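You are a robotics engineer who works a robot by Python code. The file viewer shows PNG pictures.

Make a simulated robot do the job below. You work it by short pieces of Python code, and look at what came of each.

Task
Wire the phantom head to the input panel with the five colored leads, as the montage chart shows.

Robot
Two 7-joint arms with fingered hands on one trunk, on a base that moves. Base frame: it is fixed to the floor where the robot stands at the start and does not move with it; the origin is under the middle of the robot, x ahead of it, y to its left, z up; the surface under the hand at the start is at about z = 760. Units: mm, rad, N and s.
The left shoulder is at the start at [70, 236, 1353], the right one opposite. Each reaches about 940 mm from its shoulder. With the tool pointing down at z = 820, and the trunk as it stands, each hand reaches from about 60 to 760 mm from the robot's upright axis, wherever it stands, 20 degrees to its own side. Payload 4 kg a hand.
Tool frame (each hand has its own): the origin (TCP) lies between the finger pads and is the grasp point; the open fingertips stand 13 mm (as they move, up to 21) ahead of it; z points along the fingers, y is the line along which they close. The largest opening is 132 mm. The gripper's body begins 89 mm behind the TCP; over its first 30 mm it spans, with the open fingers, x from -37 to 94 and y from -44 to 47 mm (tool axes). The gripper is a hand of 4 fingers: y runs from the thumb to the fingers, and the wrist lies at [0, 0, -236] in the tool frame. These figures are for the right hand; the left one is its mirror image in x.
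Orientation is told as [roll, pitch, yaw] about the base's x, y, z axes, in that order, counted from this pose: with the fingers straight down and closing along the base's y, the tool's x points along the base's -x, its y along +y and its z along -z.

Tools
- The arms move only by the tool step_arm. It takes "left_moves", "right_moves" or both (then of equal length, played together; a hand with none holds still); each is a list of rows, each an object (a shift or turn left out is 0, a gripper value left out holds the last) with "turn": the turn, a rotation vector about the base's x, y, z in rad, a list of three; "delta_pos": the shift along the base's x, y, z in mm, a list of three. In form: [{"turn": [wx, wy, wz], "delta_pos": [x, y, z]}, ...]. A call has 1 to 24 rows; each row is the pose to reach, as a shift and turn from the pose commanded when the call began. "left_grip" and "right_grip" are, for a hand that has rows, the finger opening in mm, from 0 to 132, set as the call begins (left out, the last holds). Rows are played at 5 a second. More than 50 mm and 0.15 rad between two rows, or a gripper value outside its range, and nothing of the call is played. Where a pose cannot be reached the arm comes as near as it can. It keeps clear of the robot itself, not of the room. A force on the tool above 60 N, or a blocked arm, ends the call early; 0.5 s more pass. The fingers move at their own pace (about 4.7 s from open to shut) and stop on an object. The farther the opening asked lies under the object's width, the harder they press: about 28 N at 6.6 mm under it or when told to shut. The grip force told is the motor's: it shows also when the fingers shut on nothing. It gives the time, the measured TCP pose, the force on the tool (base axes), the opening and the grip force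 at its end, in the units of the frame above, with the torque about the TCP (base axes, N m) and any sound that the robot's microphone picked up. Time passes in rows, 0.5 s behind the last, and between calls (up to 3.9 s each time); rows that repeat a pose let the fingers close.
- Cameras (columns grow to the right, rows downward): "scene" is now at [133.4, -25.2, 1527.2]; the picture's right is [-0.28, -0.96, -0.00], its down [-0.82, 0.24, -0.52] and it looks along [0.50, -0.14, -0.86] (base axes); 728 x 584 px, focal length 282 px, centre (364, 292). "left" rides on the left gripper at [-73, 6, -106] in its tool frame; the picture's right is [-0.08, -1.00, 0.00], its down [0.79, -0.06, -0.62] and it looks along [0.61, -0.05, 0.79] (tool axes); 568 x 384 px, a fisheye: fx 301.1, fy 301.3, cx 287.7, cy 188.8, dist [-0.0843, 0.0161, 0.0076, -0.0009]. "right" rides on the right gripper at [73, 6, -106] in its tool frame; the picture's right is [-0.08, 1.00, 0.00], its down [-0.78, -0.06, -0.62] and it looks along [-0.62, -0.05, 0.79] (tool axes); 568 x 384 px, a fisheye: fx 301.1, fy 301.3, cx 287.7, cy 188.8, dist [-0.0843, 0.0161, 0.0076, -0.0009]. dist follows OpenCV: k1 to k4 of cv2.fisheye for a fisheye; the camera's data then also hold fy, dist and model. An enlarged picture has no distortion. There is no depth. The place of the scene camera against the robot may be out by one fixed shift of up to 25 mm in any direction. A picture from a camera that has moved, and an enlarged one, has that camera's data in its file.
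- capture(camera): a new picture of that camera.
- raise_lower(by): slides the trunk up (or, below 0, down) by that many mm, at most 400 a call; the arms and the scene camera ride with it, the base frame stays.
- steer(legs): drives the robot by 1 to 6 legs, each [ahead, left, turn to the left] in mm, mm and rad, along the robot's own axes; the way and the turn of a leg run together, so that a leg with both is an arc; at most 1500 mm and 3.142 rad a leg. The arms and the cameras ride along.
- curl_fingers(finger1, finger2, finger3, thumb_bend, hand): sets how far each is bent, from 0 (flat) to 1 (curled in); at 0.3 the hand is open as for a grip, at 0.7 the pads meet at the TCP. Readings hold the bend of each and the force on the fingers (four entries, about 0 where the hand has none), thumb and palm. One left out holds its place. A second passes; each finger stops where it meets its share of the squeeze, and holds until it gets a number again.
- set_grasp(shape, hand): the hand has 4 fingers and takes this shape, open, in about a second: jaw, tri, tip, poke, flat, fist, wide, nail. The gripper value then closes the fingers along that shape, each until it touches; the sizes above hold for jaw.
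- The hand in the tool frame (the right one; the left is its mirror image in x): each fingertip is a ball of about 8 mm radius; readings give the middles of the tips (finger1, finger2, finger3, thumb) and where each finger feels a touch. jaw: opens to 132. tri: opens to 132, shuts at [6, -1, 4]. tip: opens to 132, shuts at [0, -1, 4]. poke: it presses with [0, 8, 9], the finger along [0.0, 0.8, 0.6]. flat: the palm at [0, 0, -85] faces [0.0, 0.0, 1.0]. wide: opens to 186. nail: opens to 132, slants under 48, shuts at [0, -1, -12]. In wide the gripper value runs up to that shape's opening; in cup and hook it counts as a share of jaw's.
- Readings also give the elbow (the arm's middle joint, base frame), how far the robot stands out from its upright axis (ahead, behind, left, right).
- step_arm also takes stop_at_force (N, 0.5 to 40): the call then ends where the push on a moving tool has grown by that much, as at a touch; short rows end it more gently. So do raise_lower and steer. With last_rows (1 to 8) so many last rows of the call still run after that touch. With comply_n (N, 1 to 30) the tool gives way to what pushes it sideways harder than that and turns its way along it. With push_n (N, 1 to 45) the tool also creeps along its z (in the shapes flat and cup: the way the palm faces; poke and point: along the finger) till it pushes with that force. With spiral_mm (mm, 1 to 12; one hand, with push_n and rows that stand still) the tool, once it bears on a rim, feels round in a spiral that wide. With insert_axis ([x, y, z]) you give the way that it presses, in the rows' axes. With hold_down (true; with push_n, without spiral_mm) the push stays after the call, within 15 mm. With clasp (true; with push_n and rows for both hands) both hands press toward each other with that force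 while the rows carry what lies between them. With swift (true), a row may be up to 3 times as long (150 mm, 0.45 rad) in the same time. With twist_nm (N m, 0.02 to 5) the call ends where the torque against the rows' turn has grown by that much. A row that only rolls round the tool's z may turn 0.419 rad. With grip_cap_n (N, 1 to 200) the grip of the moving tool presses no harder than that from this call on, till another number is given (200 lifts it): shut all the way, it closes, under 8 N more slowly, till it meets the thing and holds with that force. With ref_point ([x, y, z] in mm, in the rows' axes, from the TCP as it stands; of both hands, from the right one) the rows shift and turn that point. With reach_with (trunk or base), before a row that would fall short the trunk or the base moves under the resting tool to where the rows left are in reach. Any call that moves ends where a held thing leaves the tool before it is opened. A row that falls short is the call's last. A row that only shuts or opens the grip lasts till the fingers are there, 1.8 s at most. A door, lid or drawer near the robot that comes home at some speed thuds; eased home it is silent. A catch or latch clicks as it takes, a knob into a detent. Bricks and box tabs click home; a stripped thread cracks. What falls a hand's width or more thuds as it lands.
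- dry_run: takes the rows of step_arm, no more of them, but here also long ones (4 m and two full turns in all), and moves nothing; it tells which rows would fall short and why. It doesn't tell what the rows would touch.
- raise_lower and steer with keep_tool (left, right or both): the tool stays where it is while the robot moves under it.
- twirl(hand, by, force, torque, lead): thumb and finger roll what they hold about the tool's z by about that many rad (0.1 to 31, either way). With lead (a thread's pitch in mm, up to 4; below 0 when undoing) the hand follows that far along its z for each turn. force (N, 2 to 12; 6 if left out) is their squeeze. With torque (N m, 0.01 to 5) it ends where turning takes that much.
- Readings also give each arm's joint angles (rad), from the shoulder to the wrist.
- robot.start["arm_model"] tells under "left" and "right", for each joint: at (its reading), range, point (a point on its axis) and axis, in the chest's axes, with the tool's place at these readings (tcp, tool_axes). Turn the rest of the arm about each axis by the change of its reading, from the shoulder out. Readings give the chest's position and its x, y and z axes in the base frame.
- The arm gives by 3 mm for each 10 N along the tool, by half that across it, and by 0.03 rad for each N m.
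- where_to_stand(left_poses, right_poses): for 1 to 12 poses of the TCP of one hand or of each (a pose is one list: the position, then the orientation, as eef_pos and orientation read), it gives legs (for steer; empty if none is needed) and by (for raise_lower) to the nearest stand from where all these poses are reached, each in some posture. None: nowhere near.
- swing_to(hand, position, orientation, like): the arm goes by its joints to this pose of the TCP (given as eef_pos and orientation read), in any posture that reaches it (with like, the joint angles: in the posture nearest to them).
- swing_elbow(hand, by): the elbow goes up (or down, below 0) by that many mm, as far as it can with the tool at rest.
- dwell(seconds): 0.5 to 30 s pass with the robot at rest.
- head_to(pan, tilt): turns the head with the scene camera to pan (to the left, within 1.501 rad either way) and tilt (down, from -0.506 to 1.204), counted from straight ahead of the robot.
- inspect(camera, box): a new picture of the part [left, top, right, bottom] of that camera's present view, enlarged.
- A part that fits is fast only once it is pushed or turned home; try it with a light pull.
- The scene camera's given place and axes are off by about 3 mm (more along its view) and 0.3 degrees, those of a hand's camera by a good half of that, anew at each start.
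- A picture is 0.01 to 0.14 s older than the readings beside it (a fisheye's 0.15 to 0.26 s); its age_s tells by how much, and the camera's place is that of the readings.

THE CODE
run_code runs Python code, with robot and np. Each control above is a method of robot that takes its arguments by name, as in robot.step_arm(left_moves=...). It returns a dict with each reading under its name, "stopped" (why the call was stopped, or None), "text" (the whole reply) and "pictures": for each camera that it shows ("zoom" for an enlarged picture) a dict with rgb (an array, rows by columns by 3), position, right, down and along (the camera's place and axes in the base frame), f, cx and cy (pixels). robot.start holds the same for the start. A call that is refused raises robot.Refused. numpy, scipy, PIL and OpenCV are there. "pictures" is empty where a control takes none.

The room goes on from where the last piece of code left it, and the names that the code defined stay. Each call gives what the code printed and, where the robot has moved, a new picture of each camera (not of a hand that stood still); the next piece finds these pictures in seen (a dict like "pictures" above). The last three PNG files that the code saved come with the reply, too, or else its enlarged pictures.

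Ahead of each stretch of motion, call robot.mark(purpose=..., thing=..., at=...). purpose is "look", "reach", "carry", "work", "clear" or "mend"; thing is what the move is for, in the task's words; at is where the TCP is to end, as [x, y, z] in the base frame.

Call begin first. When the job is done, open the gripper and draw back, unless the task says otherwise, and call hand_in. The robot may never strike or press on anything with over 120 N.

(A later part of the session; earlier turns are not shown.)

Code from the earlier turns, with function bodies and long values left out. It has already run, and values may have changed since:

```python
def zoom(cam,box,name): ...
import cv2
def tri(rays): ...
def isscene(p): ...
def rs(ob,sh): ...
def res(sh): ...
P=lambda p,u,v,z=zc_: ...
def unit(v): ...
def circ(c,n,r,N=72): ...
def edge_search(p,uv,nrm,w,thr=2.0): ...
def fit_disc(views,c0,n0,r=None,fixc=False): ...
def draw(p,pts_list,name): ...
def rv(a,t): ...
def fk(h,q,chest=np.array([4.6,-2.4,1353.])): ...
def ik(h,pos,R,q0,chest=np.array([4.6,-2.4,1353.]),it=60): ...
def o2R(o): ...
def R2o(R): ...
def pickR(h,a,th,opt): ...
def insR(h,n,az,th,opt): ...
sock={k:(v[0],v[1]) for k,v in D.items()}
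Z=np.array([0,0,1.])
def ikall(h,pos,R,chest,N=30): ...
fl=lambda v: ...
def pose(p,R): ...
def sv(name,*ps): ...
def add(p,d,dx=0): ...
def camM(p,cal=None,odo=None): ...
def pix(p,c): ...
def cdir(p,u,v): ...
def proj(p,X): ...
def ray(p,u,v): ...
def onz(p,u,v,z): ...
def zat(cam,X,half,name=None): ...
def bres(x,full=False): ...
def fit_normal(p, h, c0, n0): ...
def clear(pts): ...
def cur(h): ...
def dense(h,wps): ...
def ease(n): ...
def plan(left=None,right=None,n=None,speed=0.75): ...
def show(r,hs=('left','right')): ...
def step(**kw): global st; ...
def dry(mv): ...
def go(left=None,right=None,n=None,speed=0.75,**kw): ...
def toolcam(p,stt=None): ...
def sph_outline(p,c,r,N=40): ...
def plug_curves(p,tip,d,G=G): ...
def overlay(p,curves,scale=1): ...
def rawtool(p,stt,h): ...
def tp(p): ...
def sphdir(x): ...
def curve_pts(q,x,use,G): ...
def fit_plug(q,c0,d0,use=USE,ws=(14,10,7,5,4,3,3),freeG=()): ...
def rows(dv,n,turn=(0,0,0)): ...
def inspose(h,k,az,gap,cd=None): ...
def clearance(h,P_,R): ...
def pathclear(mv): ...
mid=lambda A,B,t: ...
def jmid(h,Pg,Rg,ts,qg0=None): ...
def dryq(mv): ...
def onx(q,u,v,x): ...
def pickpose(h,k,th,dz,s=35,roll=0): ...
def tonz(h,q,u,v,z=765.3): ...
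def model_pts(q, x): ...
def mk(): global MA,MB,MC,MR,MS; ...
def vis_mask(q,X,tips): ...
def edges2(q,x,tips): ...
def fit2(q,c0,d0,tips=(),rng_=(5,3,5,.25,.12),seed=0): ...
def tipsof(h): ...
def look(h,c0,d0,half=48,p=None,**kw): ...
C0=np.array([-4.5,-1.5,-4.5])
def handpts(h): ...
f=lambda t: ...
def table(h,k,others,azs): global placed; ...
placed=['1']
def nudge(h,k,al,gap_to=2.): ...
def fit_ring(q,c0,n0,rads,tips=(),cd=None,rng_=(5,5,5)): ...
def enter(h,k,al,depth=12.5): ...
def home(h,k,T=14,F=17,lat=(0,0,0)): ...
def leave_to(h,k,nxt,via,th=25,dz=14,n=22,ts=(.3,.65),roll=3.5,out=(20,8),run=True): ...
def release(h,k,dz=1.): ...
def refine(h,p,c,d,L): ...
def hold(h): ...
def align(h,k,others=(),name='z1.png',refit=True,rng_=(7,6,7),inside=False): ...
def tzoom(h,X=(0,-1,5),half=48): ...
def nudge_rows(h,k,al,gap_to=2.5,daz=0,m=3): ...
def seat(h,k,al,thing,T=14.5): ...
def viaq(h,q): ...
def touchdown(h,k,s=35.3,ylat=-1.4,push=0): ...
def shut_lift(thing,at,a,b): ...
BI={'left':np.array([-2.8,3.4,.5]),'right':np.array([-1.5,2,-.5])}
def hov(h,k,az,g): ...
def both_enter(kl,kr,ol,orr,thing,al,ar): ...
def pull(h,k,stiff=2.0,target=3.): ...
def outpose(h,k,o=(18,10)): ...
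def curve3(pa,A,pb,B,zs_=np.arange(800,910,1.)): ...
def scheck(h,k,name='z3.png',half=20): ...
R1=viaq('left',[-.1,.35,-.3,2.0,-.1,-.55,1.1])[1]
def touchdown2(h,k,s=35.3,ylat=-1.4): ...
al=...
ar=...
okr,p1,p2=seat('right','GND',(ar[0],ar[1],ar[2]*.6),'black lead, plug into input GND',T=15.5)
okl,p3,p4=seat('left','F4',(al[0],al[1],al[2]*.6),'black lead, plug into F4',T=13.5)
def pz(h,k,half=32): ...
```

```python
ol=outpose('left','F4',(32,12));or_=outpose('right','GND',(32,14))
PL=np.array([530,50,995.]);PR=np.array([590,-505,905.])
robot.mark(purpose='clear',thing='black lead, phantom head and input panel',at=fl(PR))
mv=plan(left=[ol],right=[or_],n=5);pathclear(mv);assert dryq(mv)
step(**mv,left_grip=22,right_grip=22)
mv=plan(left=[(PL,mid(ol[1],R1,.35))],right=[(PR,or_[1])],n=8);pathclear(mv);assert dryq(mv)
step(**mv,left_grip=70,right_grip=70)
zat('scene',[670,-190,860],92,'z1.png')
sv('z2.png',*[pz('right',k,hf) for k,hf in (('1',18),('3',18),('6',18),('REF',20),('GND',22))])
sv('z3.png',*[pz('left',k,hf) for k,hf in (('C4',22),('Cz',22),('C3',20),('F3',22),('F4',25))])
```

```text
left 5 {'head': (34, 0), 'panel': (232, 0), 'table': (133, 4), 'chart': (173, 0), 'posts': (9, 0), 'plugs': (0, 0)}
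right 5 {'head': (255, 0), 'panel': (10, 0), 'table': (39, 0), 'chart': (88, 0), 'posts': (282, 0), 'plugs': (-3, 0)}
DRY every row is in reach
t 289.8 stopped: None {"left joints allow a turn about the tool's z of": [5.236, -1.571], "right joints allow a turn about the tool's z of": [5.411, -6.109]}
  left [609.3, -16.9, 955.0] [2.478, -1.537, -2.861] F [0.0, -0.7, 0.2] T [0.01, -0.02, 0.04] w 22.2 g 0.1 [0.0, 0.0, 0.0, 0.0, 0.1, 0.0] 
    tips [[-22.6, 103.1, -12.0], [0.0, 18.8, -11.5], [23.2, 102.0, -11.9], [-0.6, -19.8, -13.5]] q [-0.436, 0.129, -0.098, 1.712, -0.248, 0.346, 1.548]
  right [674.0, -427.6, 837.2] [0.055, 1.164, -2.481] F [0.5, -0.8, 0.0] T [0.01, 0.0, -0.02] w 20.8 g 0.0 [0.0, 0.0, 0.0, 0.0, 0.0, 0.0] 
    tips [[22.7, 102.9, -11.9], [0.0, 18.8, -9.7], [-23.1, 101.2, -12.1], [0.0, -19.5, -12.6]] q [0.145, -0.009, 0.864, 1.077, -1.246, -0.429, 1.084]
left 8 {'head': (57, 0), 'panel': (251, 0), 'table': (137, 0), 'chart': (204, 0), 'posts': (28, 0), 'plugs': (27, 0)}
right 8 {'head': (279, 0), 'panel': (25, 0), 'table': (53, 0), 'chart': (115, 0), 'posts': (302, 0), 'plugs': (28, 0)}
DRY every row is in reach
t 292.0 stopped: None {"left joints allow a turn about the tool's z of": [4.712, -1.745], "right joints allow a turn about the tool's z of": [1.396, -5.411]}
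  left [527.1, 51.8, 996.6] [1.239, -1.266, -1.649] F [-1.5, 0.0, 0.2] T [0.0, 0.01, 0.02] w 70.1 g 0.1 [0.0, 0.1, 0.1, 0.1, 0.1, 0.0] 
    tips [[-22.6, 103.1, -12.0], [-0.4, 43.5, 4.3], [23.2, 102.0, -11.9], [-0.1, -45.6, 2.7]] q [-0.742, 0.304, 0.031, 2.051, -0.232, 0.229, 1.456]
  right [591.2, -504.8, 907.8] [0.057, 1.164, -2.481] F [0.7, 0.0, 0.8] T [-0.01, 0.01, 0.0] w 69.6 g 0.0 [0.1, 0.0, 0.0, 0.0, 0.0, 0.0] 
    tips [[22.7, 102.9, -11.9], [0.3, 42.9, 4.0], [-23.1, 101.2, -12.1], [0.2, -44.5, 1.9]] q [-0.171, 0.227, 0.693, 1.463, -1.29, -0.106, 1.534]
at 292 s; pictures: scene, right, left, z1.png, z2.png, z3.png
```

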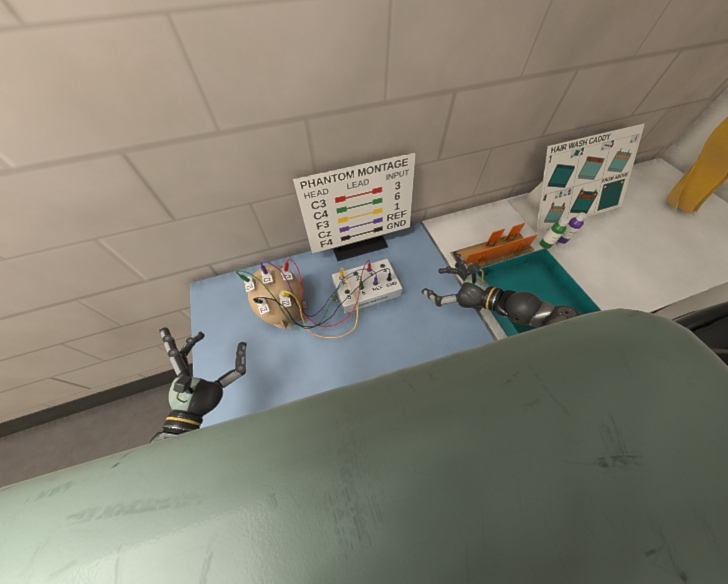

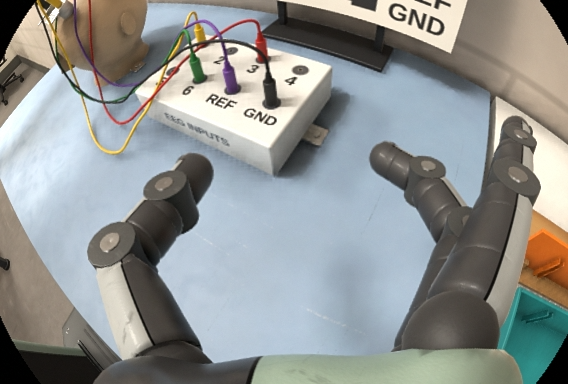

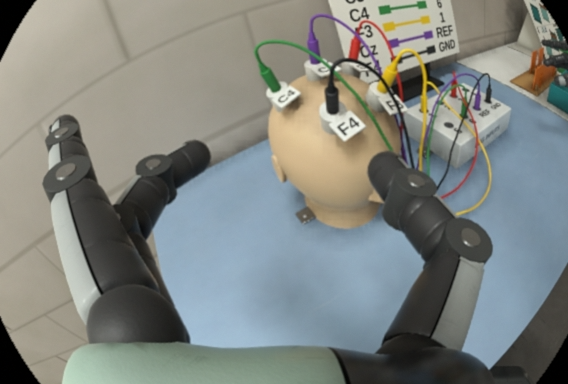

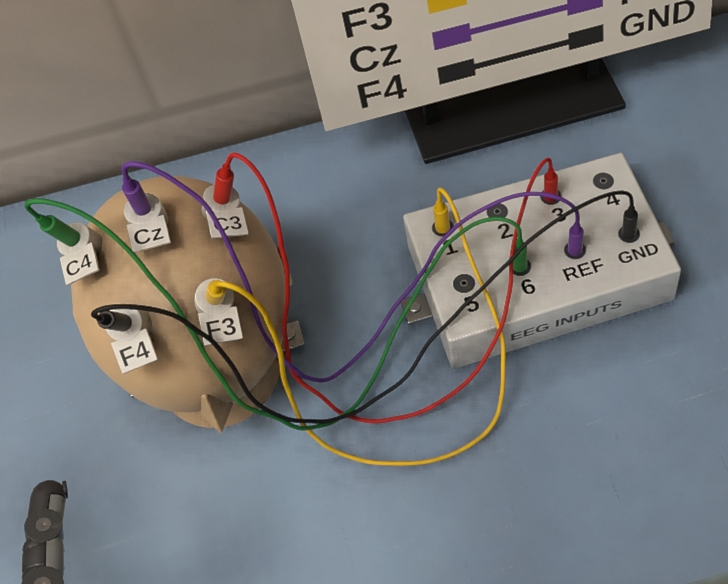

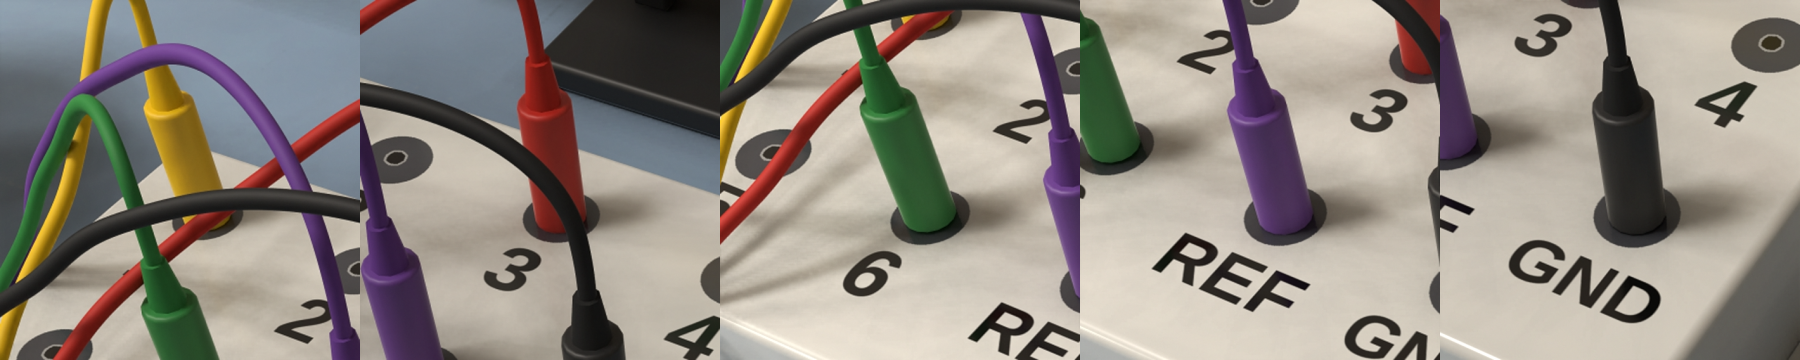

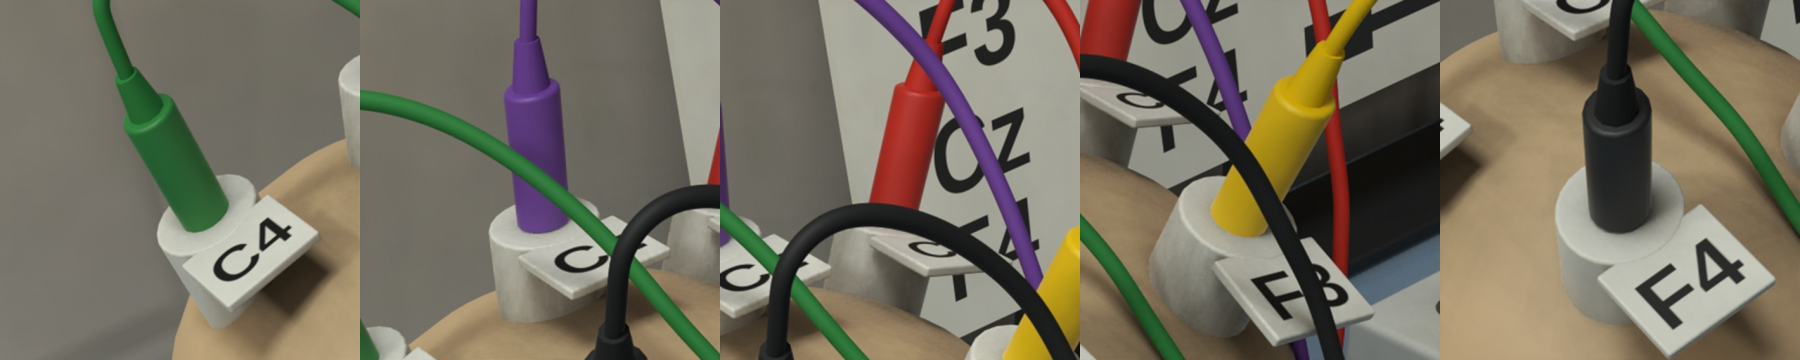

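```python
a_=robot.inspect(camera='scene',box=[280,145,430,265])['pictures']['zoom']
b_=robot.inspect(camera='scene',box=[430,110,728,348])['pictures']['zoom']
sv('z1.png',a_,b_)
zat('scene',[710,-340,820],42,'z2.png')
```

```text
at 292 s; pictures: z1.png, z2.png
```

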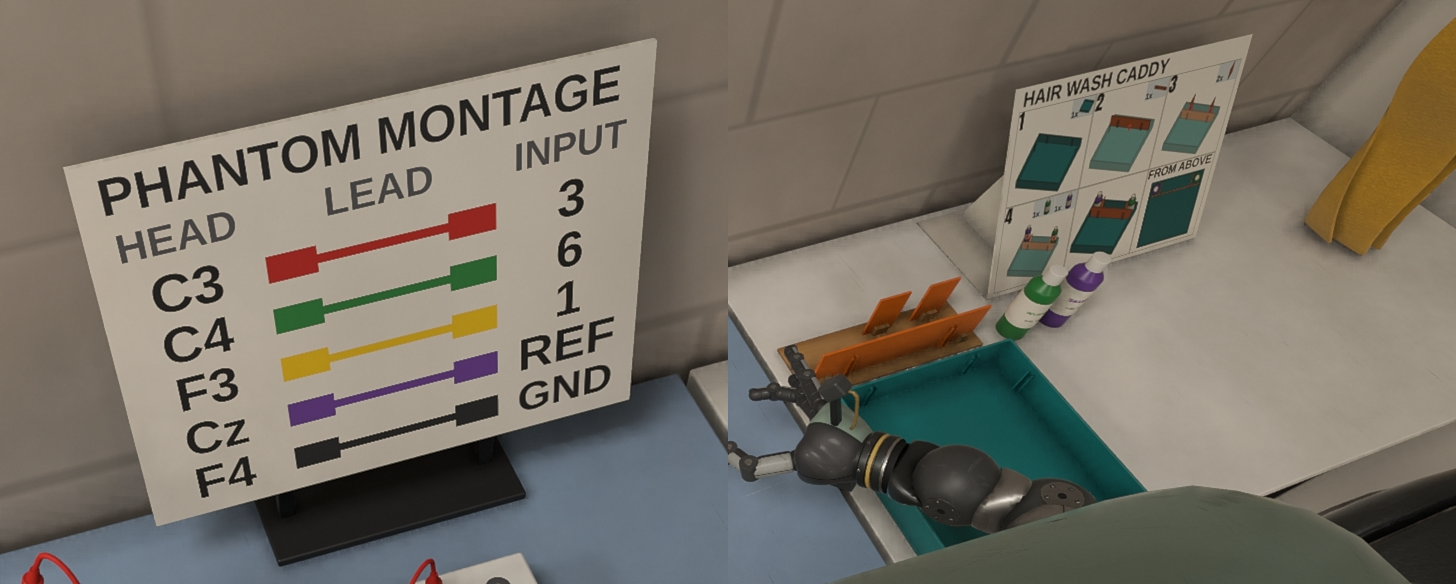

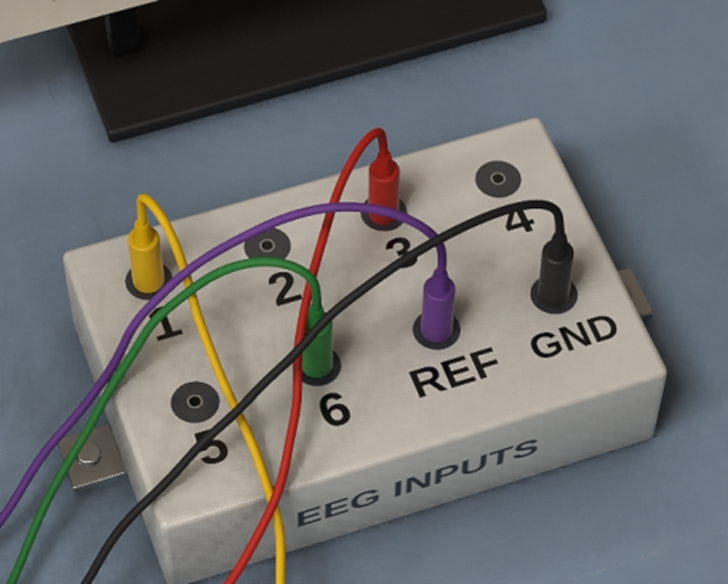

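Request:
hand_in()

```text
Handed in.
```

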